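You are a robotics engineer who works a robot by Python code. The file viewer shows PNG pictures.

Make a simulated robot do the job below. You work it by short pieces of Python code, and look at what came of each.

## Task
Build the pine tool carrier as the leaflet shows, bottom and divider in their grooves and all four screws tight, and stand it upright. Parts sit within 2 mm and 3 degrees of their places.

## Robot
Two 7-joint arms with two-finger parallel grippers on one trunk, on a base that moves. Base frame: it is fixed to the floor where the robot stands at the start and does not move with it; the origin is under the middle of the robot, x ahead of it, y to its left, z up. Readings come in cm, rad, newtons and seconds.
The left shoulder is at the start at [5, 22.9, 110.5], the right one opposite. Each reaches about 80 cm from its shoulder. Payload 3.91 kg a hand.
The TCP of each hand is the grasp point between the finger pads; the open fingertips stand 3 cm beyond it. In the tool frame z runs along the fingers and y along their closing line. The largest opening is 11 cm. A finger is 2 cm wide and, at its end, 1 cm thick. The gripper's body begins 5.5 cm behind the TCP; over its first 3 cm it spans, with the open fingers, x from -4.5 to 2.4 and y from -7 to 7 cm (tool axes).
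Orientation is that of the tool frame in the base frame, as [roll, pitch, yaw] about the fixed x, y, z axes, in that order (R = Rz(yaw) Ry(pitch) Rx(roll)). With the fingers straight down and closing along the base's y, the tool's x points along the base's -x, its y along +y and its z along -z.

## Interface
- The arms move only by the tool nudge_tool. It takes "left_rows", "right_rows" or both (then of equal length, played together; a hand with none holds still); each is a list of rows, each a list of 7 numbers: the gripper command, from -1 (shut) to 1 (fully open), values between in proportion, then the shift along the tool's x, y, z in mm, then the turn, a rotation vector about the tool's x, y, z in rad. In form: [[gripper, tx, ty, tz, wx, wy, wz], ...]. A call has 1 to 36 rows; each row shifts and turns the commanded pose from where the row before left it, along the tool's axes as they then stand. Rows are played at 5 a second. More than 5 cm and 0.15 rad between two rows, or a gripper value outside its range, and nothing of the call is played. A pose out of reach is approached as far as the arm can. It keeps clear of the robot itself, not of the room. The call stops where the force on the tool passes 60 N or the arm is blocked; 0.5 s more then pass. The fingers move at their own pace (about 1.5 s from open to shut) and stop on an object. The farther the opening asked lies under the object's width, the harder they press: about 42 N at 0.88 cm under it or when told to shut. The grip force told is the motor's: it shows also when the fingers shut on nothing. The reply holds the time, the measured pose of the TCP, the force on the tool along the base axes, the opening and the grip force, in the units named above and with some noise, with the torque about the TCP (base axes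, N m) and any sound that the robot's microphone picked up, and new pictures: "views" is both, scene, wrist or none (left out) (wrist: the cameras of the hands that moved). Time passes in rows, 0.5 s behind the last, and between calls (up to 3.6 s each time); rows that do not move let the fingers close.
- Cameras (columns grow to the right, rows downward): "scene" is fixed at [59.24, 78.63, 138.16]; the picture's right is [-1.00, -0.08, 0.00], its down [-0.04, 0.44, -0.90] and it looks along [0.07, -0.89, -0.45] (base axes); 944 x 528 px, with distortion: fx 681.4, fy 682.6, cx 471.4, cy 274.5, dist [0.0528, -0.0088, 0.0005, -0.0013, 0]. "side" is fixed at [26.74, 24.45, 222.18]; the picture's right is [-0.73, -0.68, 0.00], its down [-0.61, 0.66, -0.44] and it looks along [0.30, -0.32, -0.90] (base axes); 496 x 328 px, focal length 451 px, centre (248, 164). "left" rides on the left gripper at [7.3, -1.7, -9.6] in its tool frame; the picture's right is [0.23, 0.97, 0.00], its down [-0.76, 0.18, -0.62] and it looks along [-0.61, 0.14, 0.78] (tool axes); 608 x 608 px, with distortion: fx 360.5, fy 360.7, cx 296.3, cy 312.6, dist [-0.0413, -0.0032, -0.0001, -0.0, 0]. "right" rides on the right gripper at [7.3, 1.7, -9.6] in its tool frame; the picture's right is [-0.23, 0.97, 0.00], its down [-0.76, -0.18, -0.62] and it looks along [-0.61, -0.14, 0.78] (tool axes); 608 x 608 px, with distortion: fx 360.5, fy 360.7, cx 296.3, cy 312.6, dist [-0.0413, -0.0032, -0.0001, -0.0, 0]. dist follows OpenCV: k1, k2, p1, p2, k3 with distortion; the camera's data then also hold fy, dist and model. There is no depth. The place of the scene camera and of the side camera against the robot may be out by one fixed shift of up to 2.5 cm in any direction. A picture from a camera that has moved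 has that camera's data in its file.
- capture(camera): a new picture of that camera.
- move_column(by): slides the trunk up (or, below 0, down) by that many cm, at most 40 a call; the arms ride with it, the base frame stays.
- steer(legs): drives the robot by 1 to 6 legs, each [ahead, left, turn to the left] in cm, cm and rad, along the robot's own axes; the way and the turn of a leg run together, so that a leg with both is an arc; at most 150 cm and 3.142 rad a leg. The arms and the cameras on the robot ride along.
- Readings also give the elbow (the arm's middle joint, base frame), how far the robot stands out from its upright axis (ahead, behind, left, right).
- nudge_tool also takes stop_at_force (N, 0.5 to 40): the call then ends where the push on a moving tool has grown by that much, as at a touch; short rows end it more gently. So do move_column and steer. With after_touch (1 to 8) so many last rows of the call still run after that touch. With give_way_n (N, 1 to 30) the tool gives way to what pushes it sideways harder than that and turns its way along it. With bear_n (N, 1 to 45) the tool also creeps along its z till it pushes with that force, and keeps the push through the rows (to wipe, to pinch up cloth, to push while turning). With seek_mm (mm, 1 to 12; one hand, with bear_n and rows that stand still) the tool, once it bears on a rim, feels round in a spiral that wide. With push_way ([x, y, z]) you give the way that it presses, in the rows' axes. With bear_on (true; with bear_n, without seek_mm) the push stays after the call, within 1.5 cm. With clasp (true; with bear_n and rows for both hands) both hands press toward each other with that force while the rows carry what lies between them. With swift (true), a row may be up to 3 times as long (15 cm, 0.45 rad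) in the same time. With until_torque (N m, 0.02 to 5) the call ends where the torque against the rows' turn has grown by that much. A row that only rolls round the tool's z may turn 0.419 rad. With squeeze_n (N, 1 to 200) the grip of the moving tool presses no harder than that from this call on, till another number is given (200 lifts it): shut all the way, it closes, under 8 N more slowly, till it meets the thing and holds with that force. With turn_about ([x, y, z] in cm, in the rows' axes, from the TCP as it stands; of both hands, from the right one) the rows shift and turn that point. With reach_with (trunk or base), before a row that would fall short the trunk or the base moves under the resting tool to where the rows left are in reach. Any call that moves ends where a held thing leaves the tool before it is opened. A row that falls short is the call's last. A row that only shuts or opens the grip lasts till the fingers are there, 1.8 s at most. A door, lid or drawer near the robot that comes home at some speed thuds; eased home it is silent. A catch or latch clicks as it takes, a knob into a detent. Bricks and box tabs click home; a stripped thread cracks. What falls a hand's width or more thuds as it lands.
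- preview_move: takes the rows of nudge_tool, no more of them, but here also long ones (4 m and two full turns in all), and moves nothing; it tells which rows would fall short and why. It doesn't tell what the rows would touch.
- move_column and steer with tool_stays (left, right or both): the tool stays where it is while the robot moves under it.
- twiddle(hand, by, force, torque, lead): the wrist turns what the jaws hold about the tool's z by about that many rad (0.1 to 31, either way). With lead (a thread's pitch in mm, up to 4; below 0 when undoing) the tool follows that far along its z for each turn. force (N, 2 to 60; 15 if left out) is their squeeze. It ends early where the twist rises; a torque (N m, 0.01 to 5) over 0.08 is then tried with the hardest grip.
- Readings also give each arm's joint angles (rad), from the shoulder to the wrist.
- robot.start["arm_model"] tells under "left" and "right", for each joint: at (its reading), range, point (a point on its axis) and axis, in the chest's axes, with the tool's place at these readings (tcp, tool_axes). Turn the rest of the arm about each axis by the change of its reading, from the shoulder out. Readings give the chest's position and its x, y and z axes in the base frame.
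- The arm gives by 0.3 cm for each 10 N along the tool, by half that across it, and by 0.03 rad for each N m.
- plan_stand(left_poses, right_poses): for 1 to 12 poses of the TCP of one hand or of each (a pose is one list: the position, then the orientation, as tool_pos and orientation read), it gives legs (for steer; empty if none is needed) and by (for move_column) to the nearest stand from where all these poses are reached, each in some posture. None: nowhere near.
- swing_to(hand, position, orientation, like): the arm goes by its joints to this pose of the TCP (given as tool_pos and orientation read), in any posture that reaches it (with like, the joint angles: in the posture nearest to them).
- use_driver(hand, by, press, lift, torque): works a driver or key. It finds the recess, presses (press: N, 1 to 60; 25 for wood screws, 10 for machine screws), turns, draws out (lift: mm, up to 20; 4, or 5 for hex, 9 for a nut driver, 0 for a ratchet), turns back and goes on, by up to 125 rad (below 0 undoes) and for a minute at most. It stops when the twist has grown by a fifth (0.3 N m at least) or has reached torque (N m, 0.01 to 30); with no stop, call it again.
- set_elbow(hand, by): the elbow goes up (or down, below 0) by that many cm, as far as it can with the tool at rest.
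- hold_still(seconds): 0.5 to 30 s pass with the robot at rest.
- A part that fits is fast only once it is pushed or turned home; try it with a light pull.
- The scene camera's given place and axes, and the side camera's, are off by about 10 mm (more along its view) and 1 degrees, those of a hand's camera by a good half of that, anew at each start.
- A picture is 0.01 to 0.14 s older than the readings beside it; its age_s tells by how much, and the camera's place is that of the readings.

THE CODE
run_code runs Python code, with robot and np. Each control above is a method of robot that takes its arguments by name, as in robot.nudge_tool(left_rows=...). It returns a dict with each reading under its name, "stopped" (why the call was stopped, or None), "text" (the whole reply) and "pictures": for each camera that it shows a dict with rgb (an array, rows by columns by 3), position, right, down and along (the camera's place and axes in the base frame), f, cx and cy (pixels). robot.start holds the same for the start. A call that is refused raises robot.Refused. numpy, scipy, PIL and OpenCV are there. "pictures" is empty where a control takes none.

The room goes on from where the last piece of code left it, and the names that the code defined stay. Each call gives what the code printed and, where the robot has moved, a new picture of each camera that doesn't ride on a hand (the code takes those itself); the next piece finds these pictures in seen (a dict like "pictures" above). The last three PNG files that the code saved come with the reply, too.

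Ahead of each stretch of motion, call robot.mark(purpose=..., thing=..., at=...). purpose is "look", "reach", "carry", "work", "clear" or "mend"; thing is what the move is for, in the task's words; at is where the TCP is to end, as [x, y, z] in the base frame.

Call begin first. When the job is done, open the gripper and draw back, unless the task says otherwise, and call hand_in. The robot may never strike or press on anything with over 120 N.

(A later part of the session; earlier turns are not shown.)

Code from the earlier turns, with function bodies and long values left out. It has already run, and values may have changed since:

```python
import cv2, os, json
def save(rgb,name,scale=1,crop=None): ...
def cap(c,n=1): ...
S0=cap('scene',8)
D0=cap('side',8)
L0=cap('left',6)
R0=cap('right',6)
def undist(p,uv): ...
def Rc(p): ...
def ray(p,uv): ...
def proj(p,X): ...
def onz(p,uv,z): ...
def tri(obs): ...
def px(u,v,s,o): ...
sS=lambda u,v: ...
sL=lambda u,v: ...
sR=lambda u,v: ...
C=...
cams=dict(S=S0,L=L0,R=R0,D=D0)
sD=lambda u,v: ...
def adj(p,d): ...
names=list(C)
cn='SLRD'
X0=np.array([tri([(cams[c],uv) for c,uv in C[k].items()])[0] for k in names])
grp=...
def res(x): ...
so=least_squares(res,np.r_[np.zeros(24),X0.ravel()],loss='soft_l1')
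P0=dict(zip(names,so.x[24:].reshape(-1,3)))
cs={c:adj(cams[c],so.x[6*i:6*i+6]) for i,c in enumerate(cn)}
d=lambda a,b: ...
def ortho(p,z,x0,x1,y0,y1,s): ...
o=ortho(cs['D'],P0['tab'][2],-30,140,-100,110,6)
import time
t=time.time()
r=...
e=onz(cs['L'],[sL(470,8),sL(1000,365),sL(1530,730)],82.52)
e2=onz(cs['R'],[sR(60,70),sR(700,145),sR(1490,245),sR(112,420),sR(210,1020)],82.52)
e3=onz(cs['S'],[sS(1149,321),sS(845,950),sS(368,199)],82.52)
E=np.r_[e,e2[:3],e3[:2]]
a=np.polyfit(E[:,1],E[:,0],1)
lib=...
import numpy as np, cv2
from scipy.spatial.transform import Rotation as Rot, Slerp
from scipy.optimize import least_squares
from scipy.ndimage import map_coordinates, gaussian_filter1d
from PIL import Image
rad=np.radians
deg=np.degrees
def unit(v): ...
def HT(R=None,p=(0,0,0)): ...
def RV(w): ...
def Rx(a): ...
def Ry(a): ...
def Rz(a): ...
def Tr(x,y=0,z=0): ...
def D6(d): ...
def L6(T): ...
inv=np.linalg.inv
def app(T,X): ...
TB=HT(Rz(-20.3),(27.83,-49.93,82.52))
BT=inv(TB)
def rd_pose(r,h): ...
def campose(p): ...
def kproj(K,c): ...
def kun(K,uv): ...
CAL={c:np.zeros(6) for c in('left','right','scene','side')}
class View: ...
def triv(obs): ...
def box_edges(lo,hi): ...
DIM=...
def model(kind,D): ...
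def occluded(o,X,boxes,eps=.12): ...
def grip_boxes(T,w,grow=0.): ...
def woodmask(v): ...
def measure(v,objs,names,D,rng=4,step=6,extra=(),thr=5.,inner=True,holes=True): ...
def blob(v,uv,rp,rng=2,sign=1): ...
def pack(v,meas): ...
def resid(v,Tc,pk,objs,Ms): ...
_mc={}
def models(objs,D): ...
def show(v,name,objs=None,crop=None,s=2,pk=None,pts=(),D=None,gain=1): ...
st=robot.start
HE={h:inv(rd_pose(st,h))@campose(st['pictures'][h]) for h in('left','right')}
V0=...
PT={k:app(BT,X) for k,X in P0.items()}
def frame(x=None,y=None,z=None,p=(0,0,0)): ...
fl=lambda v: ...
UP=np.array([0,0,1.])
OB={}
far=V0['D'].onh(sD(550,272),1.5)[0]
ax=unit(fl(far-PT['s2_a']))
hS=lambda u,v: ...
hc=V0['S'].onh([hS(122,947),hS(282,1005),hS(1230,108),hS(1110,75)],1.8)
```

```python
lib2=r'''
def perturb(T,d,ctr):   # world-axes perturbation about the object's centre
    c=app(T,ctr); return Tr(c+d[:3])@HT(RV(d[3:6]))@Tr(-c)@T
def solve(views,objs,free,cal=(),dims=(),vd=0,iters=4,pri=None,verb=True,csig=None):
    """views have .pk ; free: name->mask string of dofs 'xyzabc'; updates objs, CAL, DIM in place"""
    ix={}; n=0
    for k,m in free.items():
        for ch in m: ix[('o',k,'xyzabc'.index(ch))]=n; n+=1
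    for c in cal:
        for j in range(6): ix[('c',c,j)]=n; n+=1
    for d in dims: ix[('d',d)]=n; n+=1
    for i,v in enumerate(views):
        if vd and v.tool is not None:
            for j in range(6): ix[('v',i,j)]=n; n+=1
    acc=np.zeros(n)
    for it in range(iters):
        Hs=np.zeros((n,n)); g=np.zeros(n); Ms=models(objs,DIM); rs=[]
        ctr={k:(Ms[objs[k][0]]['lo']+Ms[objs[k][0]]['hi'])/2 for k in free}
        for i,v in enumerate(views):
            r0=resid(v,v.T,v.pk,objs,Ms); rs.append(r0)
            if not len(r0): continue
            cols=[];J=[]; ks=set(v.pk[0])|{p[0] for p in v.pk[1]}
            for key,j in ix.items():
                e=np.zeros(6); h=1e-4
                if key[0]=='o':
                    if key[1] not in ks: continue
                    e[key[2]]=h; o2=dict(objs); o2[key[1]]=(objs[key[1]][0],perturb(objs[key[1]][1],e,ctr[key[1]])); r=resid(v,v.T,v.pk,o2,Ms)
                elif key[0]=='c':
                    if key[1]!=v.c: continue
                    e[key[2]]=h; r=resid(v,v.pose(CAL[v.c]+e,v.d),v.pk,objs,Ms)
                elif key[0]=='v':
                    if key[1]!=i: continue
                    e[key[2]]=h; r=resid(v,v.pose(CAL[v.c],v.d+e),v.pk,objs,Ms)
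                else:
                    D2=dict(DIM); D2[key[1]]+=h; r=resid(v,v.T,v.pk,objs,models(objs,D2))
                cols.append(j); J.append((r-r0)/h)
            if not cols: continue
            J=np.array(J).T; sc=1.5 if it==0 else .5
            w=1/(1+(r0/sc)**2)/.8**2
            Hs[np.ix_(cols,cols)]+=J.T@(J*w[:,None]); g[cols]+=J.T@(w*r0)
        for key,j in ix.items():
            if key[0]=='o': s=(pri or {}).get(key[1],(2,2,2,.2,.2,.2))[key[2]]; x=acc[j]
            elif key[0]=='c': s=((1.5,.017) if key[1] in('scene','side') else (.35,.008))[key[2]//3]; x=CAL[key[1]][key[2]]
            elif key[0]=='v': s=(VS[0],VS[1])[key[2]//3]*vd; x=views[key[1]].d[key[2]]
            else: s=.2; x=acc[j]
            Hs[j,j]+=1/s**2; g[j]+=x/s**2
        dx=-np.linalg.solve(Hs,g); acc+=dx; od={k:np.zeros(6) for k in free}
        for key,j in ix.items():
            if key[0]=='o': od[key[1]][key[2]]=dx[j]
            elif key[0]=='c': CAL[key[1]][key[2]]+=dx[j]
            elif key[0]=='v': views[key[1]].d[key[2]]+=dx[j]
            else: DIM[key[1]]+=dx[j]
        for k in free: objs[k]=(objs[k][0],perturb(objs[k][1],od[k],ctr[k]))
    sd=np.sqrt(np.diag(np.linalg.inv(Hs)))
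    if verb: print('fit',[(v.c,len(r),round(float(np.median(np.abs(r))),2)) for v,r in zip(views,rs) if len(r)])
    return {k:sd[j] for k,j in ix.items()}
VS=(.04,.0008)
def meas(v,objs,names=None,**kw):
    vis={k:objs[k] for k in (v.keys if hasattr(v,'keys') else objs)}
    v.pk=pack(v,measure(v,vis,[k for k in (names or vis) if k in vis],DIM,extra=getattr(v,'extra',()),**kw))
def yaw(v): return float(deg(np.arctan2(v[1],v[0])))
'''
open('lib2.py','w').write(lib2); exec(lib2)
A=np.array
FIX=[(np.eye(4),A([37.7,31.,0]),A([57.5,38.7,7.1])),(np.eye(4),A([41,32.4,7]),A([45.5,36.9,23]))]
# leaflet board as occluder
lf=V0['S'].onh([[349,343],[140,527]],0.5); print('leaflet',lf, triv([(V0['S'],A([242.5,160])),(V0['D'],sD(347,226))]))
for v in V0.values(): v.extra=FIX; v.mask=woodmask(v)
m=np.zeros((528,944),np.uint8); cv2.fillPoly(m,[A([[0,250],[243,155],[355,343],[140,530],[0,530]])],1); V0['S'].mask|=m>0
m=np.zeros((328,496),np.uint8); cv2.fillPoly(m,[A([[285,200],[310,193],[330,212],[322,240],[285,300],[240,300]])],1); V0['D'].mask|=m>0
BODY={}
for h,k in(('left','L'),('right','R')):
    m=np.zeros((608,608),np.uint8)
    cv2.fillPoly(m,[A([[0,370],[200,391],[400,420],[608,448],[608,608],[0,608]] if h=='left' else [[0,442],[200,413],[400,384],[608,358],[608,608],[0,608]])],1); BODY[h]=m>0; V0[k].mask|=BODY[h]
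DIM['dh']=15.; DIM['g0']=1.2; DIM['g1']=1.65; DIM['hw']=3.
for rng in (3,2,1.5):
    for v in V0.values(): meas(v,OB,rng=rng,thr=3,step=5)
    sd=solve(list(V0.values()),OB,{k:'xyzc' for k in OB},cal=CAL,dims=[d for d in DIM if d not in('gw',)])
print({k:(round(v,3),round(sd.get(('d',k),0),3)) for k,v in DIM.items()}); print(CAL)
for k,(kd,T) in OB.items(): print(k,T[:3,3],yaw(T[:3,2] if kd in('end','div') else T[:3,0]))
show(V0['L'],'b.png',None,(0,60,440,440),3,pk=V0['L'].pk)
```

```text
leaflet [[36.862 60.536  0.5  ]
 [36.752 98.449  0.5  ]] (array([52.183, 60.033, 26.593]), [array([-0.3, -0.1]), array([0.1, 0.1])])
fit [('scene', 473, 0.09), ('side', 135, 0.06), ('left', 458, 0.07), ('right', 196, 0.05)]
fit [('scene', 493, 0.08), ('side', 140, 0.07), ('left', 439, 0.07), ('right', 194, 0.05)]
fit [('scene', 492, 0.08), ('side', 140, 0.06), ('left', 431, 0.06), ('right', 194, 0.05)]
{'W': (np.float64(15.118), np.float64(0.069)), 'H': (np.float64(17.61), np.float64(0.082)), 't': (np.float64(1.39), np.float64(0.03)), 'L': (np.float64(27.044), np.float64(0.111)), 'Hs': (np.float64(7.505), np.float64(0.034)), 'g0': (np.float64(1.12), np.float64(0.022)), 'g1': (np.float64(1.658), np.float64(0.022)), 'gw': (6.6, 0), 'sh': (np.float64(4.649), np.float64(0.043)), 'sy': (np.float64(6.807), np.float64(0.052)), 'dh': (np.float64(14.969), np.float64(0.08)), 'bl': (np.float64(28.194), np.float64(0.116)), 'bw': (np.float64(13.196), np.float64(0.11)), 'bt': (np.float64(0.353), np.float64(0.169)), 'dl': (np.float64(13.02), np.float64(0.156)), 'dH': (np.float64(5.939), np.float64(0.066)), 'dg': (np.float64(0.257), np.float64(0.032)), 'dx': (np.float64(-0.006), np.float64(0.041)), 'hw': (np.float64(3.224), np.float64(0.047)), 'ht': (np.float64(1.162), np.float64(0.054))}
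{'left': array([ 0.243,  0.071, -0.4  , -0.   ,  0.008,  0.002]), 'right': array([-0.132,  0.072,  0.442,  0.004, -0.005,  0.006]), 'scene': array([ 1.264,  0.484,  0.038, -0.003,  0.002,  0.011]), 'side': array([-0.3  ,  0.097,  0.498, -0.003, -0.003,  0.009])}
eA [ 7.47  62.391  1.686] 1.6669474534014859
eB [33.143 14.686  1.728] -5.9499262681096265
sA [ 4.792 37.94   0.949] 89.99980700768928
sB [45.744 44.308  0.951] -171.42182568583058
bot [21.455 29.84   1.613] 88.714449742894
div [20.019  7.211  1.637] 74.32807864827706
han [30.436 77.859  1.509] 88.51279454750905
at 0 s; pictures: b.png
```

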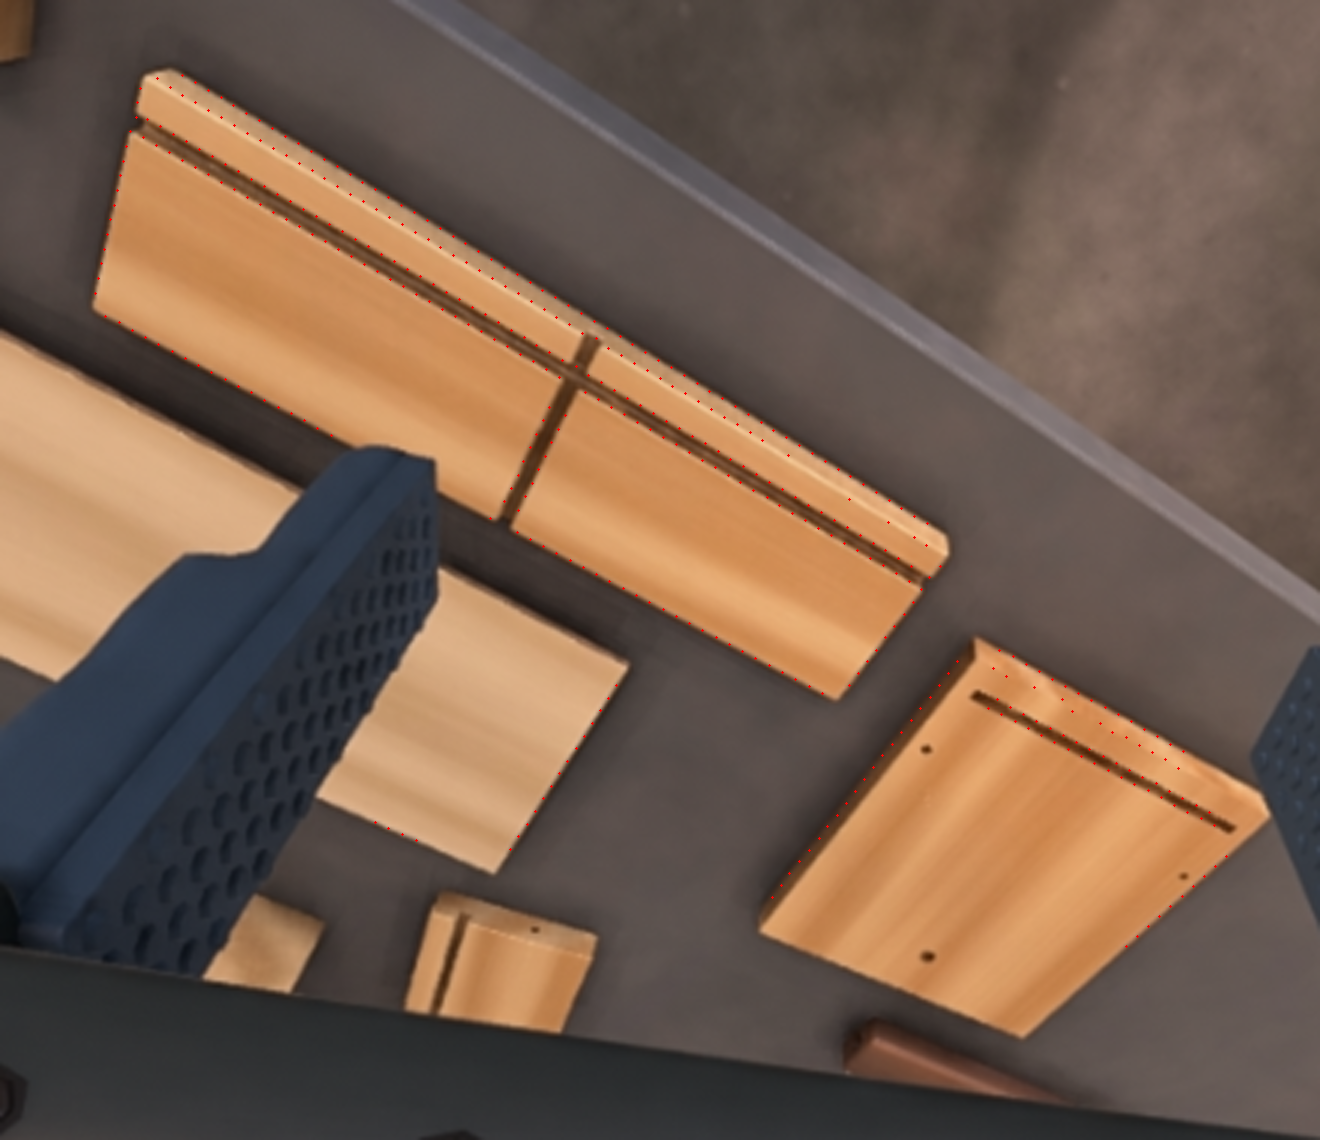

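```python
lib3=r'''
AM=robot.start['arm_model']
def _prep(h):
    m=AM[h]; ax=np.array(m['axis']); ax/=np.linalg.norm(ax,axis=1,keepdims=True)
    M=np.array(m['tool_axes']).T; u,s,vt=np.linalg.svd(M)
    return dict(q0=np.array(m['at']),lim=np.array(m['range']),p=np.array(m['point']),a=ax,T=HT(u@vt,m['tcp']),K=[np.array([[0,-a[2],a[1]],[a[2],0,-a[0]],[-a[1],a[0],0]]) for a in ax])
KM={h:_prep(h) for h in AM}
def fk(h,q):
    m=KM[h]; R=np.eye(3); t=np.zeros(3); P=np.zeros((7,3)); Ax=np.zeros((7,3))
    for i in range(7):
        P[i]=R@m['p'][i]+t; Ax[i]=R@m['a'][i]; d=q[i]-m['q0'][i]; K=m['K'][i]
        Ri=np.eye(3)+np.sin(d)*K+(1-np.cos(d))*K@K
        t=t+R@(m['p'][i]-Ri@m['p'][i]); R=R@Ri
    return HT(R,t)@m['T'],P,Ax
def rlog(R): return cv2.Rodrigues(np.ascontiguousarray(R))[0].ravel()
def ik(h,T,q,n=40,k=.1):
    lim=KM[h]['lim']; q=np.clip(np.array(q,float),lim[:,0],lim[:,1]); mid=lim.mean(1); hr=(lim[:,1]-lim[:,0])/2
    for it in range(n):
        F,P,Ax=fk(h,q); e=np.r_[(T[:3,3]-F[:3,3])/30,rlog(T[:3,:3]@F[:3,:3].T)]; er=np.linalg.norm(e)
        if er<1e-3 and it>2: break
        J=np.r_[np.cross(Ax,F[:3,3]-P).T/30,Ax.T]; x=(q-mid)/hr
        W=1/(1+30*np.maximum(np.abs(x)-.85,0)**2*44); Jp=(W[:,None]*J.T)@inv(J@(W[:,None]*J.T)+(1e-4+.02*min(er,1)**2)*np.eye(6))
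        dq=Jp@e
        if it<n-8: dq+=(np.eye(7)-Jp@J)@(-k*x**7*3)
        s=np.abs(dq).max()
        if s>.4: dq*=.4/s
        q=np.clip(q+dq,lim[:,0],lim[:,1])
    return q,er
def marg(h,q): l=KM[h]['lim']; return np.minimum(q-l[:,0],l[:,1]-q)
def chest(u,v,hd,z): return HT(Rz(hd),(u,v,z-82.52))
def chest_now(r): return BT@HT(np.array(r['chest axes']).T,r['chest position'])
def dirv(az,el=0): return np.array([np.cos(rad(az))*np.cos(rad(el)),np.sin(rad(az))*np.cos(rad(el)),np.sin(rad(el))])
DN=np.array([0,0,-1.])
def tp(p,z,x): return frame(x=np.array(x,float),z=np.array(z,float),p=p)
def down(p,camaz,tilt=0): return tp(p,DN,dirv(camaz))@HT(Ry(tilt))
def interp(A_,B_,s):
    return HT(A_[:3,:3]@RV(rlog(A_[:3,:3].T@B_[:3,:3])*s),A_[:3,3]*(1-s)+B_[:3,3]*s)
def pdist(A_,B_): return np.linalg.norm(A_[:3,3]-B_[:3,3]),np.linalg.norm(rlog(A_[:3,:3].T@B_[:3,:3]))
def dense(W,dp=3.,dr=.12):
    out=[W[0]]
    for a,b in zip(W[:-1],W[1:]):
        p,r=pdist(a,b); n=max(1,int(np.ceil(max(p/dp,r/dr)))); out+=[interp(a,b,(i+1)/n) for i in range(n)]
    return out
def follow(h,W,q,Cst,verb=True,name=''):
    Ci=inv(Cst); Q=[]; worst=0; mm=np.full(7,9.); tb=99; jump=0
    for T in dense(W):
        q2,er=ik(h,Ci@T,q,14); jump=max(jump,np.abs(q2-q).max()) if Q else 0; q=q2; Q.append(q); worst=max(worst,er); mm=np.minimum(mm,marg(h,q))
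    F,P,Ax=fk(h,q)
    if verb: print(name,h,'err %.3f jump %.2f'%(worst,jump),'marg',np.round(mm,2),'q',np.round(q,2),'elbow',np.round(app(Cst,P[3])))
    return Q
def sols(h,T,Cst,n=30,seed=0):
    rg=np.random.default_rng(seed); l=KM[h]['lim']; out=[]
    for i in range(n):
        q,er=ik(h,inv(Cst)@T,l[:,0]+(l[:,1]-l[:,0])*rg.uniform(.1,.9,7),60)
        if er<2e-3: out.append(q)
    out.sort(key=lambda q:-marg(h,q).min()); return out
def pose6(T): B=TB@T; return [float(x) for x in np.r_[B[:3,3],Rot.from_matrix(B[:3,:3]).as_euler('xyz')]]
def rows_of(Ts,gs):
    R=[]
    for a,b,g in zip(Ts[:-1],Ts[1:],gs):
        d=inv(a)@b; R.append([float(g)]+[float(x) for x in np.r_[d[:3,3]*10,rlog(d[:3,:3])]])
    return R
def G(w): return float(np.clip(w/5.5-1,-1,1))
'''
open('lib3.py','w').write(lib3); exec(lib3)
C0=chest_now(st); print(C0[:3,3],yaw(C0[:3,0]))
for h in('left','right'):
    T=rd_pose(st,h); print(h,T[:3,3],yaw(T[:3,0]), (C0@fk(h,st[h+'_joint angles'])[0])[:3,3])
# robot's own reach test for poses from a future stand
def test_stand(Cst,left=None,right=None,r=None):
    Cn=chest_now(r or st); M=Cn@inv(Cst); kw={}
    if left: kw['left_poses']=[pose6(M@T) for T in left]
    if right: kw['right_poses']=[pose6(M@T) for T in right]
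    return robot.plan_stand(**kw)['text']
drv=down((43.2,34.7,19),180)
print(robot.plan_stand(right_poses=[pose6(drv),pose6(Tr(0,0,8)@drv)]))
d=dirv(45); y=dirv(135); Pc=A([3.5,62,0])
for Cst in (chest(-33,60,0,110.5),chest(-40,60,0,110.5),chest(-35,62,10,110.5)):
    Rs=[tp(Pc+s*6.8*y+UP*4.6-d*k,d,UP) for s in(-1,1) for k in(15.5,22)]
    Ls=[down(Pc+s*6.8*y+UP*4.6+d*9,45) for s in(-1,1)]
    print(test_stand(Cst,Ls,Rs))
    for T in Rs[1::2]:
        for q in sols('right',T,Cst,12)[:3]: print(np.round(q,2),round(marg('right',q).min(),2),np.round(app(Cst,fk('right',q)[1][3])))
```

```text
[-43.397  37.13   27.99 ] 20.3
left [-2.336 43.672 25.65 ] -159.66604345059156 [-2.297 43.607 25.766]
right [-5.98  19.048 34.23 ] -159.7912523289215 [-5.864 19.009 34.219]
{'stopped': None, 'text': 'legs: [[30.0, 7.5, 0.0]]\nby: 10.0', 'legs': [[30.0, 7.5, 0.0]], 'by': 10.0, 'pictures': {}}
code9:82: UserWarning: Gimbal lock detected. Setting third angle to zero since it is not possible to uniquely determine all angles.
  print(test_stand(Cst,Ls,Rs))
legs: [[-7.5, 0.0, 0.0], [0.0, 0.0, -0.262]]
by: 0.0
[-0.77  1.44 -0.45  2.39  1.07  0.71  2.62] 0.12 [-30.   6.  23.]
[ 0.83  1.5  -2.12  2.39 -1.95 -0.86 -0.62] 0.12 [-26.   6.  25.]
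[-0.77 -0.13  0.45  2.39 -1.38  1.19 -1.5 ] 0.12 [-48.  40.   5.]
[2.65 2.01 2.   2.48 1.11 0.69 2.01] 0.03 [-34.  10.  15.]
[-0.76  1.06 -0.86  2.48  0.97  0.56  2.14] 0.03 [-38.  11.  15.]
[ 0.41  1.11 -2.12  2.48 -1.8  -1.06 -1.3 ] 0.03 [-23.  10.  14.]
legs: [[0.0, 0.0, -0.262]]
by: 0.0
[-0.03  1.4  -0.95  2.29  1.2   0.59  2.7 ] 0.22 [-34.   7.  21.]
[-0.67  0.95 -0.1   2.29 -0.    0.26 -2.53] 0.22 [-45.  12.  13.]
[-0.67  0.95 -0.1   2.29 -0.    0.26 -2.53] 0.22 [-45.  12.  12.]
[2.73 2.07 2.23 2.47 1.35 0.49 2.02] 0.04 [-40.  11.  13.]
[-0.76  0.83 -0.5   2.47  0.83  0.2   2.46] 0.04 [-49.  15.  11.]
[-1.   -0.14  0.02  2.47 -1.55  0.92 -1.7 ] 0.04 [-60.  42.  10.]
legs: [[0.0, 0.0, -0.524]]
by: 0.0
[-0.87 -0.11  0.62  2.36  1.97 -1.12  1.56] 0.15 [-49.  39.   7.]
[ 0.74  1.66 -2.15  2.36 -2.02 -1.04 -0.54] 0.15 [-22.   9.  28.]
[ 0.72  1.66 -2.13  2.36 -2.02 -1.05 -0.55] 0.15 [-22.  10.  28.]
[2.63 1.89 1.92 2.47 1.1  0.98 2.04] 0.04 [-26.  11.  18.]
[-0.78  1.2  -0.94  2.47  1.03  0.89  2.1 ] 0.04 [-29.  11.  18.]
[ 0.31  1.22 -2.12  2.47 -1.91 -1.23 -1.22] 0.04 [-18.  13.  16.]
at 0 s; pictures: scene, side
```

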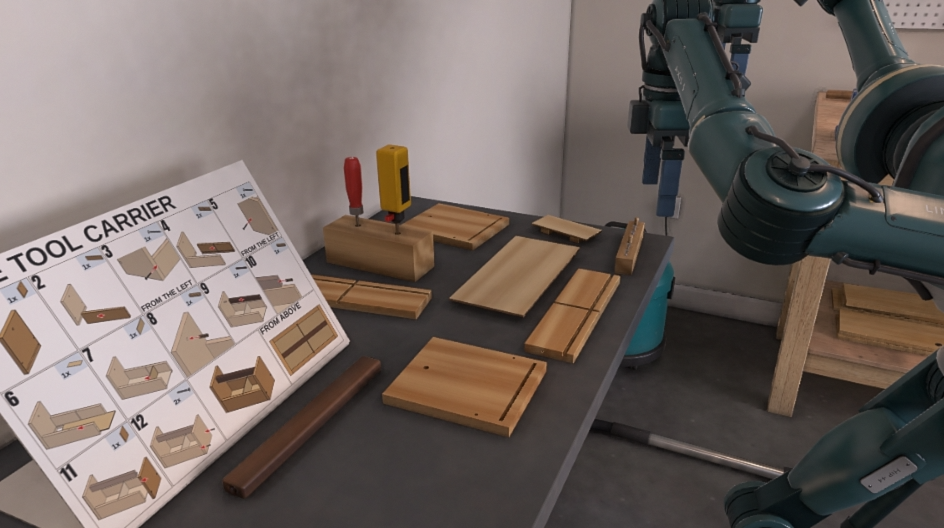

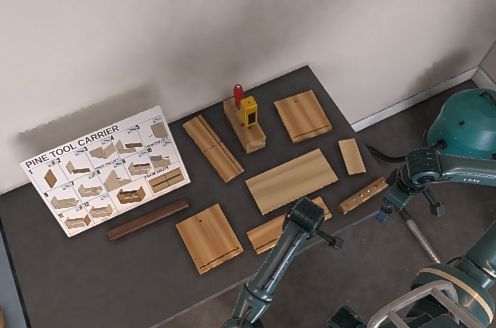

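```python
import warnings; warnings.filterwarnings('ignore')
rk=V0['R'].onh([sR(617,332),sR(527,331),sR(437,333),sR(348,329),sR(260,328),sR(170,329)],4.); print(rk)
print(triv([(V0['R'],sR(662,281)),(V0['S'],px(982,517,8,(510,195)))]),triv([(V0['R'],sR(661,366)),(V0['S'],px(846,500,8,(510,195)))]),triv([(V0['R'],sR(170,329)),(V0['S'],px(1015,185,8,(510,195)))]))
for da,Cst in [(45,(-40,60,0,120)),(45,(-45,60,0,120)),(45,(-45,64,0,120)),(45,(-42,64,-8,120)),(45,(-42,60,-10,124)),(45,(-36,62,-10,122)),(45,(-40,56,-10,118))]:
    Cs=chest(*Cst); d=dirv(da); y=dirv(da+90)
    Rs=[tp(Pc+s*6.8*y+UP*4.6-d*k,d,UP) for s in(-1,1) for k in(15.5,22)]
    Ls=[down(Pc+s*6.8*y+UP*4.6+d*9,da) for s in(-1,1)]
    K=[down((*rk[i,:2],h),180) for i in(0,1) for h in(20,25)]
    print(Cst,repr(test_stand(Cs,None,Rs)),repr(test_stand(Cs,Ls,None)),repr(test_stand(Cs,None,K)))
```

```text
[[ 5.21  19.203  4.   ]
 [ 5.521 16.197  4.   ]
 [ 5.936 13.192  4.   ]
 [ 6.126 10.212  4.   ]
 [ 6.416  7.259  4.   ]
 [ 6.783  4.22   4.   ]]
(array([ 3.63 , 20.53 ,  3.269]), [array([-0.1,  0.6]), array([0.4, 0.2])]) (array([ 6.627, 20.868,  3.297]), [array([-0. ,  0.1]), array([0., 0.])]) (array([6.585, 4.433, 4.662]), [array([-0.1,  1. ]), array([0.5, 0.3])])
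(-40, 60, 0, 120) 'legs: []\nby: 0.0' 'legs: [[7.5, 0.0, 0.0]]\nby: 0.0' 'legs: []\nby: 0.0'
(-45, 60, 0, 120) 'legs: []\nby: 0.0' 'legs: [[15.0, 0.0, 0.0]]\nby: 0.0' 'legs: [[0.0, -7.5, 0.0]]\nby: 0.0'
(-45, 64, 0, 120) 'legs: []\nby: 0.0' 'legs: [[15.0, 0.0, 0.0]]\nby: 0.0' 'legs: [[7.5, 0.0, 0.0]]\nby: 0.0'
(-42, 64, -8, 120) 'legs: []\nby: 0.0' 'legs: [[7.5, 0.0, 0.0]]\nby: 0.0' 'legs: [[7.5, 0.0, 0.0]]\nby: 0.0'
(-42, 60, -10, 124) 'legs: []\nby: -10.0' 'legs: [[7.5, 0.0, 0.0]]\nby: 0.0' 'legs: [[7.5, 0.0, 0.0]]\nby: 0.0'
(-36, 62, -10, 122) 'legs: [[0.0, 7.5, 0.0]]\nby: 0.0' 'legs: []\nby: 0.0' 'legs: []\nby: 0.0'
(-40, 56, -10, 118) 'legs: [[0.0, 7.5, 0.0]]\nby: 0.0' 'legs: []\nby: 0.0' 'legs: []\nby: 0.0'
at 0 s; pictures: scene, side
```

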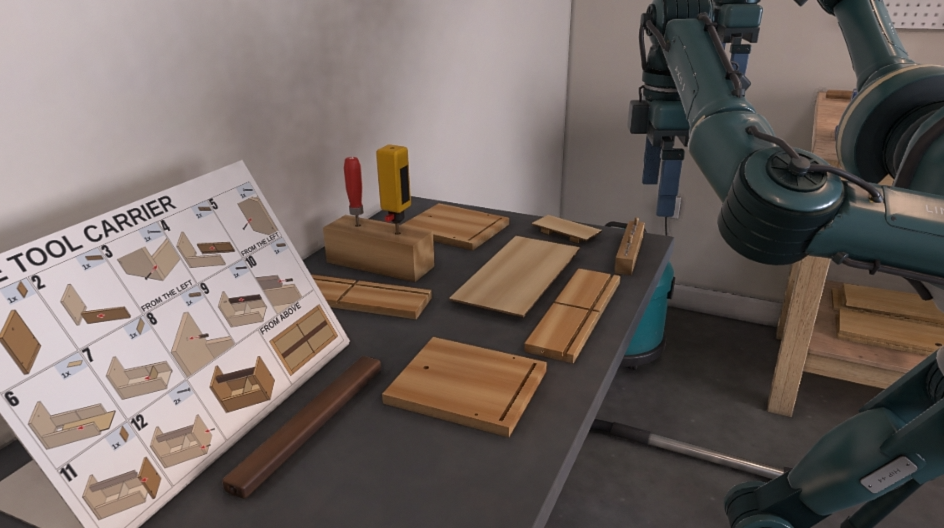

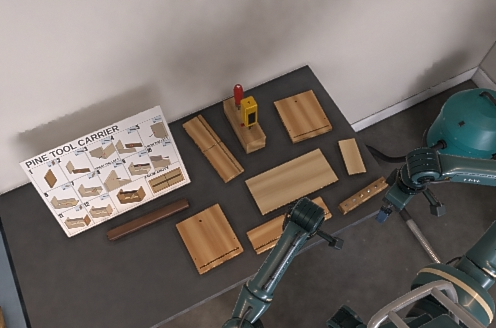

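```python
def preview(h,W,r=None,dp=8,dr=.4):
    r=r or st; Ts=dense([rd_pose(r,h)]+list(W),dp,dr)
    assert len(Ts)<=37,len(Ts)
    return robot.preview_move(**{h+'_rows':rows_of(Ts,[1]*99)})['text'],Ts
TL=rd_pose(st,'left'); TR=rd_pose(st,'right')
for x in (56,58,60,62,64):
    T=C0@down((x,22.9,-19-8),180); print(x,preview('left',[T])[0], repr(robot.plan_stand(left_poses=[pose6(T)])['text']))
for y in (-10,-15,-20,-25):
  for x in (30,25):
    T=C0@tp((x,y,-28),dirv(45),UP); print(x,y,repr(robot.plan_stand(right_poses=[pose6(T)])['text']))
```

```text
56 every row is in reach 'legs: [[7.5, 0.0, 0.0]]\nby: 0.0'
58 every row is in reach 'legs: [[7.5, 0.0, 0.0]]\nby: 0.0'
60 every row is in reach 'legs: [[7.5, 0.0, 0.0]]\nby: 0.0'
62 every row is in reach 'legs: [[15.0, 0.0, 0.0]]\nby: 0.0'
64 every row is in reach 'legs: [[15.0, 0.0, 0.0]]\nby: 0.0'
30 -10 'legs: []\nby: 0.0'
25 -10 'legs: []\nby: 0.0'
30 -15 'legs: []\nby: 0.0'
25 -15 'legs: []\nby: 0.0'
30 -20 'legs: []\nby: 0.0'
25 -20 'legs: []\nby: 0.0'
30 -25 'legs: []\nby: 0.0'
25 -25 'legs: []\nby: 0.0'
at 0 s; pictures: scene, side
```

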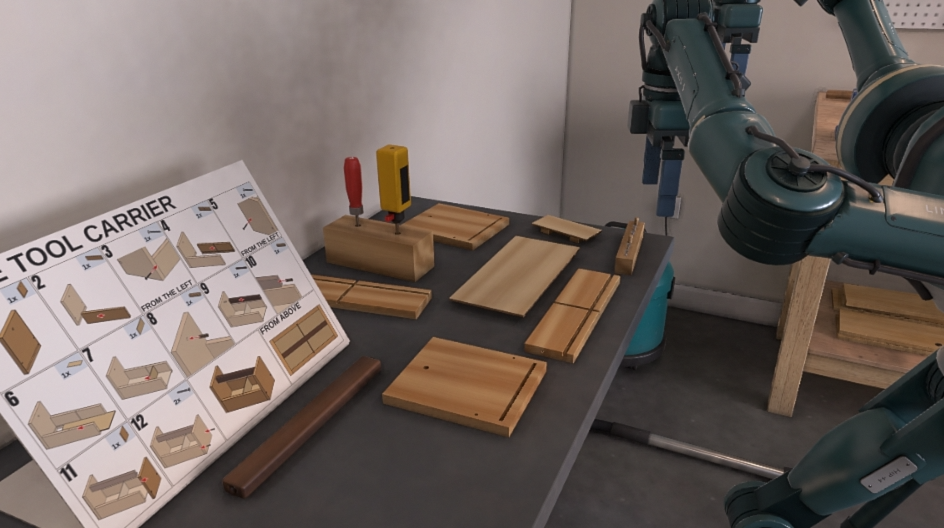

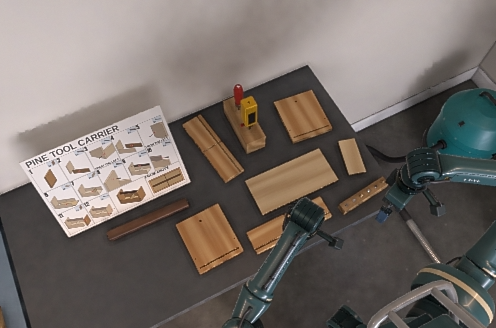

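```python
C1=chest(-34,60,0,117); M=C1@inv(C0)
qL=A(st['left_joint angles']); qR=A(st['right_joint angles'])
TL1=M@TL; TR1=M@TR; print(TL1[:3,3],TR1[:3,3])
def endpose(p,az): return HT(Rz(az),p)   # inner face normal at az, standing
eA=OB['eA'][1]; eA2=Tr(-12.3)@eA
EA=endpose(Pc+dirv(45)*1.4,45)
for sg in(1,-1):
    Tp=tp((-3.6,64.5,.7),dirv(-25),dirv(-25+90*sg)); 
    Q=follow('left',[TL1,Tr(-8,4,10)@Tp,Tr(-5,2,0)@Tp,Tp],qL,C1,name='pinch%d'%sg)
    X=inv(Tp)@eA2
    Eh=frame(x=dirv(-80,30+90),z=dirv(-80,30),p=(0,68,20))
    Q=follow('left',[Tp,Tr(0,0,6)@Tp,Eh@inv(X)],Q[-1],C1,name='present')
Tpush=down((27,62.9,3.3),180,0)
for tl in(25,):
    Tpush=tp((26,62.9,3.3),dirv(0,-90+tl),dirv(180,-tl))
    QR=follow('right',[TR1,Tr(0,0,8)@Tpush,Tpush,Tr(-13)@Tpush,Tr(-13,0,8)@Tpush],qR,C1,name='push')
    for sg in(1,-1):
        Gt=tp((-.7,0,16.1),(0,0,-1),(0,sg,0))
        Q=follow('right',[Tr(-13,0,8)@Tpush,Eh@Tr(0,0,7)@Gt,Eh@Gt],QR[-1],C1,name='take%d'%sg)
        Q=follow('right',[Eh@Gt,Tr(0,0,5)@EA@Gt,EA@Gt,Tr(0,0,8)@EA@Gt],Q[-1],C1,name=' place')
        for caz in(90,-90):
            Ts=down((8.55,36,3.2),caz)
            follow('right',[Tr(0,0,8)@EA@Gt,Tr(0,0,20)@Ts,Ts],Q[-1],C1,name='  side %d'%caz)
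```

```text
[ 6.78 51.89 32.14] [-5.18 30.06 40.72]
pinch1 left err 0.465 jump 1.76 marg [0.71 0.   0.   0.   0.92 0.   1.11] q [ 0.3   0.69 -1.65  2.   -1.43 -1.14  0.29] elbow [-22. 101.  10.]
present left err 0.000 jump 0.24 marg [1.43 1.09 0.34 0.28 0.35 0.6  1.06] q [ 1.47  0.7  -2.22  1.68 -2.51 -1.41  1.94] elbow [ -5. 102.  31.]
pinch-1 left err 0.405 jump 0.91 marg [0.   0.39 0.92 0.   0.92 0.3  0.4 ] q [-0.65  0.15 -0.46  2.    0.09  0.22  1.31] elbow [-46.  87.   9.]
present left err 0.000 jump 0.17 marg [0.45 0.53 1.15 0.28 2.49 0.77 0.63] q [ 0.9   0.81 -1.41  1.68  0.13  1.24  2.37] elbow [-11. 104.  21.]
push right err 0.949 jump 0.18 marg [0.   0.   1.19 0.43 0.75 0.26 0.56] q [-1.15  2.57  1.11  1.95 -1.93  1.1  -1.34] elbow [-4. 22. 45.]
take1 right err 0.663 jump 0.40 marg [0.   0.   1.39 0.44 0.94 0.9  0.13] q [-1.06  2.22  1.04  2.08 -0.32  0.71 -2.87] elbow [-11.  13.  43.]
 place right err 0.530 jump 0.31 marg [0.   0.   1.13 0.39 1.53 0.59 0.12] q [-1.15  2.57  1.44  1.86 -1.22  1.42 -0.83] elbow [-4. 22. 45.]
  side 90 right err 0.480 jump 0.20 marg [0.   0.   1.13 0.56 1.54 0.53 2.17] q [-1.11  2.57  0.48  1.87 -1.32  0.7  -0.62] elbow [-5. 21. 45.]
  side -90 right err 0.626 jump 0.32 marg [0.   0.   1.13 0.41 1.24 0.44 0.  ] q [-0.99  2.57  0.27  1.97 -1.51  0.41 -3.  ] elbow [-6. 21. 47.]
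take-1 right err 0.663 jump 0.21 marg [0.   0.   1.45 0.16 0.   0.9  0.  ] q [-0.78  2.38  0.7   2.06 -2.86 -0.71 -3.  ] elbow [-11.  17.  50.]
 place right err 1.005 jump 1.57 marg [0.   0.   1.06 0.28 0.   0.68 0.  ] q [-1.15  2.57  1.5   2.18 -1.44  1.32 -3.  ] elbow [-4. 22. 45.]
  side 90 right err 2.137 jump 1.57 marg [0.   0.   1.06 0.11 0.   0.   0.  ] q [-1.15  2.57  0.8   0.99 -2.86 -2.01 -3.  ] elbow [-4. 21. 44.]
  side -90 right err 0.957 jump 0.32 marg [0.   0.   1.06 0.33 1.24 0.44 0.  ] q [-0.99  2.57  0.27  1.97 -1.51  0.41 -3.  ] elbow [-6. 21. 47.]
at 0 s; pictures: none, as the robot has not moved
```

```python
def uniq(S,tol=.8):
    U=[]
    for q in S:
        if all(np.abs(q-p).max()>tol for p in U): U.append(q)
    return U
def okpath(h,W,q,Cst):
    Ci=inv(Cst); mm=9; jump=0; worst=0; tot=0
    for T in dense(W):
        q2,er=ik(h,Ci@T,q,12); jump=max(jump,np.abs(q2-q).max()); tot+=np.abs(q2-q).sum(); q=q2; worst=max(worst,er); mm=min(mm,marg(h,q).min())
        if er>.02: return None
    return q,round(mm,2),round(jump,2),round(tot,1)
for caz in (180,0):
  Tpush=tp((26,62.9,3.3),dirv(0,-65),dirv(180,-25)*(1 if caz else -1))
  for q in uniq(sols('right',Tr(0,0,8)@Tpush,C1,30)):
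    print('cam',caz,np.round(q,2),np.round(app(C1,fk('right',q)[1][3])),round(np.abs(q-qR).sum(),1))
    for sg in(1,-1):
        Gt=tp((-.7,0,16.1),(0,0,-1),(0,sg,0))
        W=[Tr(0,0,8)@Tpush,Tpush,Tr(-13)@Tpush,Tr(-13,0,8)@Tpush,Eh@Tr(0,0,7)@Gt,Eh@Gt,Tr(0,0,5)@EA@Gt,EA@Gt,Tr(0,0,8)@EA@Gt]
        o=okpath('right',W,q,C1); print('   ',sg,o)
        if o:
            for c2 in(90,-90):
                Ts=down((8.55,36,3.2),c2); print('        ',c2,okpath('right',[W[-1],Tr(0,0,20)@Ts,Ts],o[0],C1))
```

```text
cam 180 [ 1.42  0.05 -1.53  1.11 -2.11  1.33 -2.02] [ 2. 38. 30.] 8.8
    1 (array([ 1.914,  0.205, -1.664,  1.734, -1.243,  1.498, -0.855]), np.float64(0.39), np.float64(0.18), np.float64(14.6))
         90 (array([ 1.468,  0.924, -1.842,  1.867, -1.74 ,  1.254, -0.592]), np.float64(0.45), np.float64(0.09), np.float64(3.2))
         -90 None
    -1 None
cam 180 [ 1.28  0.02 -1.28  1.11  0.81 -1.45  1.03] [ 1. 38. 26.] 14.5
    1 (array([ 1.891,  0.207, -1.64 ,  1.734,  1.88 , -1.52 ,  2.294]), np.float64(0.39), np.float64(0.16), np.float64(14.2))
         90 (array([ 1.453,  0.926, -1.823,  1.866,  1.396, -1.263,  2.548]), np.float64(0.45), np.float64(0.09), np.float64(3.4))
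         -90 (array([ 1.438,  0.929, -1.803,  1.867,  1.389, -1.273, -0.596]), np.float64(0.4), np.float64(0.16), np.float64(5.8))
    -1 (array([ 1.867,  0.209, -1.615,  1.734,  1.86 , -1.542, -0.841]), np.float64(0.16), np.float64(0.58), np.float64(23.4))
         90 None
         -90 (array([ 1.446,  0.927, -1.814,  1.867,  1.393, -1.267, -0.595]), np.float64(0.42), np.float64(0.09), np.float64(3.2))
cam 0 [ 1.3   0.03 -1.33  1.11 -2.29  1.43  1.05] [ 1. 38. 27.] 11.6
    1 (array([ 1.914,  0.205, -1.665,  1.734, -1.242,  1.497, -0.855]), np.float64(0.16), np.float64(0.36), np.float64(22.4))
         90 (array([ 1.468,  0.924, -1.842,  1.867, -1.74 ,  1.254, -0.592]), np.float64(0.45), np.float64(0.09), np.float64(3.2))
         -90 None
    -1 (array([ 1.974,  0.198, -1.729,  1.735, -1.19 ,  1.44 ,  2.265]), np.float64(0.39), np.float64(0.18), np.float64(14.7))
         90 (array([ 1.458,  0.925, -1.828,  1.867, -1.744,  1.26 , -0.593]), np.float64(0.42), np.float64(0.16), np.float64(5.9))
         -90 (array([ 1.477,  0.922, -1.853,  1.867, -1.736,  1.248,  2.551]), np.float64(0.45), np.float64(0.09), np.float64(3.4))
cam 0 [ 1.27  0.02 -1.27  1.11  0.8  -1.45 -2.12] [ 1. 38. 26.] 11.3
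    1 (array([ 1.938,  0.203, -1.69 ,  1.734, -1.222,  1.474, -0.863]), np.float64(0.15), np.float64(0.57), np.float64(21.6))
         90 (array([ 1.469,  0.923, -1.842,  1.867, -1.74 ,  1.253, -0.592]), np.float64(0.45), np.float64(0.09), np.float64(3.2))
         -90 None
    -1 (array([ 1.861,  0.209, -1.608,  1.734,  1.855, -1.549, -0.839]), np.float64(0.39), np.float64(0.16), np.float64(14.4))
         90 None
         -90 (array([ 1.446,  0.927, -1.813,  1.867,  1.393, -1.268, -0.595]), np.float64(0.42), np.float64(0.09), np.float64(3.2))
at 0 s; pictures: none, as the robot has not moved
```

```python
Mi=inv(M)
def side_pose(s,P=Pc,az=45,gap=0):  # s=-1 right, +1 left
    return HT(Rz(az),P)@Tr(1.4+13.5+gap,s*6.8,0)@HT(Rz(0 if s<0 else 180))
for az in(-25,-40):
 for sg in(1,-1):
    Tp=tp((-3.6,65,.7),dirv(az),dirv(az+90*sg)); 
    W=[Tr(-3,8,14)@interp(TL1,Tp,.6),Tr(-5,3,0)@Tp,Tp]
    X=inv(Tp)@eA2
    W2=[Tr(0,0,6)@Tp,Eh@inv(X)]
    print(az,sg,preview('left',[Mi@w for w in W+W2],dp=6,dr=.3)[0])
    for q in uniq(sols('left',Tp,C1,30)):
        o=okpath('left',[Tp]+W2+[W2[-1]@Tr(0,0,-7)],q,C1)
        print('   ',np.round(q,2),np.round(app(C1,fk('left',q)[1][3])),o)
        if o:
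            for g2 in(1,-1):
                Sh=frame(y=dirv(90,135),z=dirv(90,45),p=(8,58,26)); Gs=tp((0,0,4.6),(0,0,-1),(g2,0,0))
                print('        side',g2,okpath('left',[W2[-1]@Tr(0,0,-7),Sh@Tr(0,0,7)@Gs,Sh@Gs,Tr(0,0,8)@side_pose(1)@Gs,side_pose(1)@Gs],o[0],C1))
```

```text
(0.09), np.float64(8.4))
        side -1 (array([ 1.534,  0.734, -1.877,  1.841, -1.689,  1.26 ,  1.914]), np.float64(0.51), np.float64(0.2), np.float64(9.9))
    [-0.76 -0.13 -0.25  2.01 -1.05  0.38 -0.83] [-49.  78.  11.] (array([ 0.402,  0.594, -0.585,  1.464, -0.403,  1.539, -0.314]), np.float64(0.28), np.float64(0.15), np.float64(6.6))
        side 1 (array([ 1.439,  0.752, -1.754,  1.841, -1.741,  1.334, -1.239]), np.float64(0.27), np.float64(0.09), np.float64(9.1))
        side -1 (array([ 1.434,  0.753, -1.748,  1.841, -1.744,  1.338,  1.903]), np.float64(0.47), np.float64(0.16), np.float64(9.1))
    [ 2.97  2.52  2.05  2.01  1.47  0.74 -2.85] [-33. 100.   9.] None
-25 -1 left hand would fall short: row 4, 5, 6, 7, 8, 9, 10, 11, 12, 13, 14, 15, 16 (row 4: joint 4 at its end (1 is at the shoulder); short by 4.2 cm and 0.244 rad; another posture of the arm reaches the last pose; with reach_with the robot looks for a place from which the rows are in reach)
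    [ 0.19  0.7  -1.52  2.01  1.66  1.05  0.29] [-24. 101.  10.] (array([ 1.076,  0.835, -1.704,  1.464,  0.276,  1.502,  2.254]), np.float64(0.28), np.float64(0.26), np.float64(8.3))
        side 1 None
        side -1 (array([ 1.486,  0.745, -1.814,  1.841, -1.716,  1.299,  1.909]), np.float64(0.39), np.float64(0.09), np.float64(8.4))
    [-0.67  0.12 -0.43  2.01 -0.11  0.22  1.51] [-47.  86.   9.] (array([ 0.917,  0.836, -1.464,  1.464,  0.148,  1.478,  2.362]), np.float64(0.28), np.float64(0.16), np.float64(7.8))
        side 1 None
        side -1 (array([ 1.482,  0.745, -1.809,  1.841, -1.718,  1.302,  1.909]), np.float64(0.38), np.float64(0.09), np.float64(8.4))
    [-0.58  0.29 -0.57  2.01 -2.41 -0.28 -2.38] [-44.  91.   8.] (array([ 1.422,  0.726, -2.259,  1.463, -2.56 , -1.617, -1.138]), np.float64(0.28), np.float64(0.24), np.float64(10.6))
        side 1 None
        side -1 None
    [-0.74 -0.08 -0.28  2.01 -0.95  0.34  2.23] [-48.  80.  10.] (array([ 0.854,  0.83 , -1.369,  1.464,  0.097,  1.473,  2.406]), np.float64(0.28), np.float64(0.15), np.float64(8.0))
        side 1 None
        side -1 (array([ 1.48 ,  0.746, -1.807,  1.841, -1.719,  1.303,  1.908]), np.float64(0.38), np.float64(0.09), np.float64(8.4))
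    [ 0.81  0.54 -2.25  2.01 -1.18 -1.58 -2.72] [-10.  97.  15.] (array([ 1.422,  0.726, -2.259,  1.463, -2.56 , -1.617, -1.138]), np.float64(0.19), np.float64(0.22), np.float64(8.5))
        side 1 None
        side -1 None
    [-0.76 -0.15 -0.24  2.01  2.06 -0.4  -0.81] [-49.  78.  11.] (array([ 0.272,  0.282, -0.141,  1.463,  2.378, -1.73 , -0.027]), np.float64(0.27), np.float64(0.16), np.float64(6.7))
        side 1 (array([ 1.34 ,  0.76 , -1.63 ,  1.841,  1.349, -1.407,  1.889]), np.float64(0.28), np.float64(0.14), np.float64(8.3))
        side -1 (array([ 1.365,  0.759, -1.661,  1.841,  1.362, -1.389, -1.249]), np.float64(0.22), np.float64(0.12), np.float64(9.4))
    [2.97 2.52 2.05 2.01 1.47 0.74 0.29] [-33. 100.   9.] None
-40 1 left hand would fall short: row 6, 7, 8, 9, 10, 11, 12, 13, 14, 15, 16, 17, 18, 19 (row 6: joint 4 at its end (1 is at the shoulder); short by 3.2 cm and 0.244 rad; another posture of the arm reaches the last pose; with reach_with the robot looks for a place from which the rows are in reach)
    [-0.37  0.59 -0.73  2.02 -2.35 -0.27  0.94] [-37.  99.   9.] (array([ 1.478,  0.544, -2.314,  1.232, -2.632, -1.831,  2.044]), np.float64(0.18), np.float64(0.27), np.float64(11.6))
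        side 1 None
        side -1 None
    [ 0.34  0.83 -1.61  2.02 -1.59 -0.84  0.5 ] [-22. 104.  13.] (array([ 1.478,  0.544, -2.314,  1.232, -2.632, -1.831,  2.044]), np.float64(0.18), np.float64(0.27), np.float64(9.0))
        side 1 None
        side -1 None
    [-0.22  0.7  -0.93  2.02  1.16  0.41 -2.48] [-33. 102.  10.] (array([ 1.03 ,  0.671, -1.478,  1.232,  0.024,  1.724, -0.703]), np.float64(0.28), np.float64(0.23), np.float64(10.7))
        side 1 (array([ 1.476,  0.746, -1.802,  1.841, -1.721,  1.306, -1.234]), np.float64(0.21), np.float64(0.09), np.float64(8.7))
        side -1 (array([ 1.526,  0.736, -1.867,  1.841, -1.694,  1.267,  1.914]), np.float64(0.28), np.float64(0.18), np.float64(9.5))
    [-0.49  0.44 -0.55  2.02 -0.06  0.2  -1.44] [-41.  95.   9.] (array([ 0.871,  0.64 , -1.194,  1.232, -0.139,  1.732, -0.568]), np.float64(0.28), np.float64(0.15), np.float64(7.3))
        side 1 (array([ 1.476,  0.746, -1.802,  1.841, -1.721,  1.306, -1.234]), np.float64(0.21), np.float64(0.11), np.float64(9.0))
        side -1 (array([ 1.509,  0.74 , -1.844,  1.841, -1.703,  1.281,  1.912]), np.float64(0.28), np.float64(0.18), np.float64(9.3))
    [-0.61  0.2  -0.33  2.02  2.08 -0.36  2.57] [-45.  88.   8.] (array([ 0.627,  0.489, -0.689,  1.231,  2.686, -1.81 ,  2.83 ]), np.float64(0.16), np.float64(0.15), np.float64(6.9))
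        side 1 (array([ 1.378,  0.758, -1.677,  1.841,  1.369, -1.38 ,  1.895]), np.float64(0.11), np.float64(0.11), np.float64(8.9))
        side -1 None
    [ 0.78  0.73 -2.13  2.02  1.74  1.17 -2.61] [-13. 102.  16.] (array([ 1.116,  0.672, -1.63 ,  1.232,  0.11 ,  1.729, -0.774]), np.float64(0.27), np.float64(0.24), np.float64(9.0))
        side 1 (array([ 1.477,  0.746, -1.803,  1.841, -1.721,  1.305, -1.234]), np.float64(0.22), np.float64(0.09), np.float64(8.7))
        side -1 (array([ 1.532,  0.735, -1.874,  1.841, -1.691,  1.262,  1.914]), np.float64(0.28), np.float64(0.19), np.float64(9.7))
    [-0.68 -0.08 -0.14  2.02 -1.42  0.64 -0.37] [-47.  80.   9.] (array([ 0.689,  0.546, -0.832,  1.232, -0.361,  1.777, -0.387]), np.float64(0.23), np.float64(0.21), np.float64(8.0))
        side 1 (array([ 1.476,  0.746, -1.801,  1.841, -1.721,  1.306, -1.234]), np.float64(0.2), np.float64(0.13), np.float64(9.8))
        side -1 (array([ 1.475,  0.747, -1.8  ,  1.841, -1.722,  1.307,  1.908]), np.float64(0.24), np.float64(0.17), np.float64(9.3))
    [ 2.92  2.45  2.21  2.02  1.16  0.41 -2.48] [-33. 102.  10.] None
    [ 2.93  2.44  2.21  2.02 -1.97 -0.42  0.66] [-33. 102.  10.] None
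-40 -1 left hand would fall short: row 4, 5, 6, 7, 8, 9, 10, 11, 12, 13, 14 (row 4: joint 4 at its end (1 is at the shoulder); short by 3.5 cm and 0.192 rad; another posture of the arm reaches the last pose; with reach_with the robot looks for a place from which the rows are in reach)
    [-0.2   0.7  -0.95  2.02 -1.96 -0.42 -2.49] [-33. 102.  10.] (array([ 1.478,  0.544, -2.313,  1.231, -2.632, -1.831, -1.097]), np.float64(0.18), np.float64(0.26), np.float64(11.5))
        side 1 None
        side -1 None
    [-0.61  0.21 -0.35  2.02  2.11 -0.35 -0.6 ] [-45.  89.   8.] (array([ 0.567,  0.412, -0.526,  1.232,  2.574, -1.857, -0.224]), np.float64(0.15), np.float64(0.19), np.float64(7.5))
        side 1 (array([ 1.346,  0.76 , -1.637,  1.841,  1.352, -1.403,  1.89 ]), np.float64(0.15), np.float64(0.14), np.float64(8.5))
        side -1 (array([ 1.375,  0.758, -1.673,  1.841,  1.367, -1.382, -1.247]), np.float64(0.11), np.float64(0.12), np.float64(9.1))
    [-0.6   0.24 -0.36  2.02 -0.97  0.32  2.5 ] [-44.  90.   8.] (array([ 1.06 ,  0.672, -1.532,  1.232,  0.054,  1.725,  2.414]), np.float64(0.28), np.float64(0.14), np.float64(8.4))
        side 1 None
        side -1 (array([ 1.495,  0.743, -1.826,  1.841, -1.711,  1.291,  1.91 ]), np.float64(0.22), np.float64(0.1), np.float64(8.7))
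    [ 0.69  0.76 -2.03  2.02  1.7   1.1   0.52] [-15. 103.  16.] (array([ 1.184,  0.665, -1.749,  1.232,  0.177,  1.737,  2.313]), np.float64(0.27), np.float64(0.26), np.float64(8.5))
        side 1 None
        side -1 (array([ 1.495,  0.743, -1.827,  1.841, -1.711,  1.291,  1.91 ]), np.float64(0.22), np.float64(0.1), np.float64(8.6))
    [ 0.8   0.72 -2.16  2.02 -1.39 -1.19 -2.6 ] [-12. 102.  17.] (array([ 1.478,  0.544, -2.313,  1.231, -2.632, -1.831, -1.097]), np.float64(0.18), np.float64(0.23), np.float64(8.9))
        side 1 None
        side -1 None
    [2.93 2.44 2.21 2.02 1.16 0.41 0.66] [-33. 102.  10.] None
    [ 2.79  2.54  2.39  2.02 -2.3  -0.28 -2.24] [-37.  99.   9.] None
at 0 s; pictures: scene, side
```

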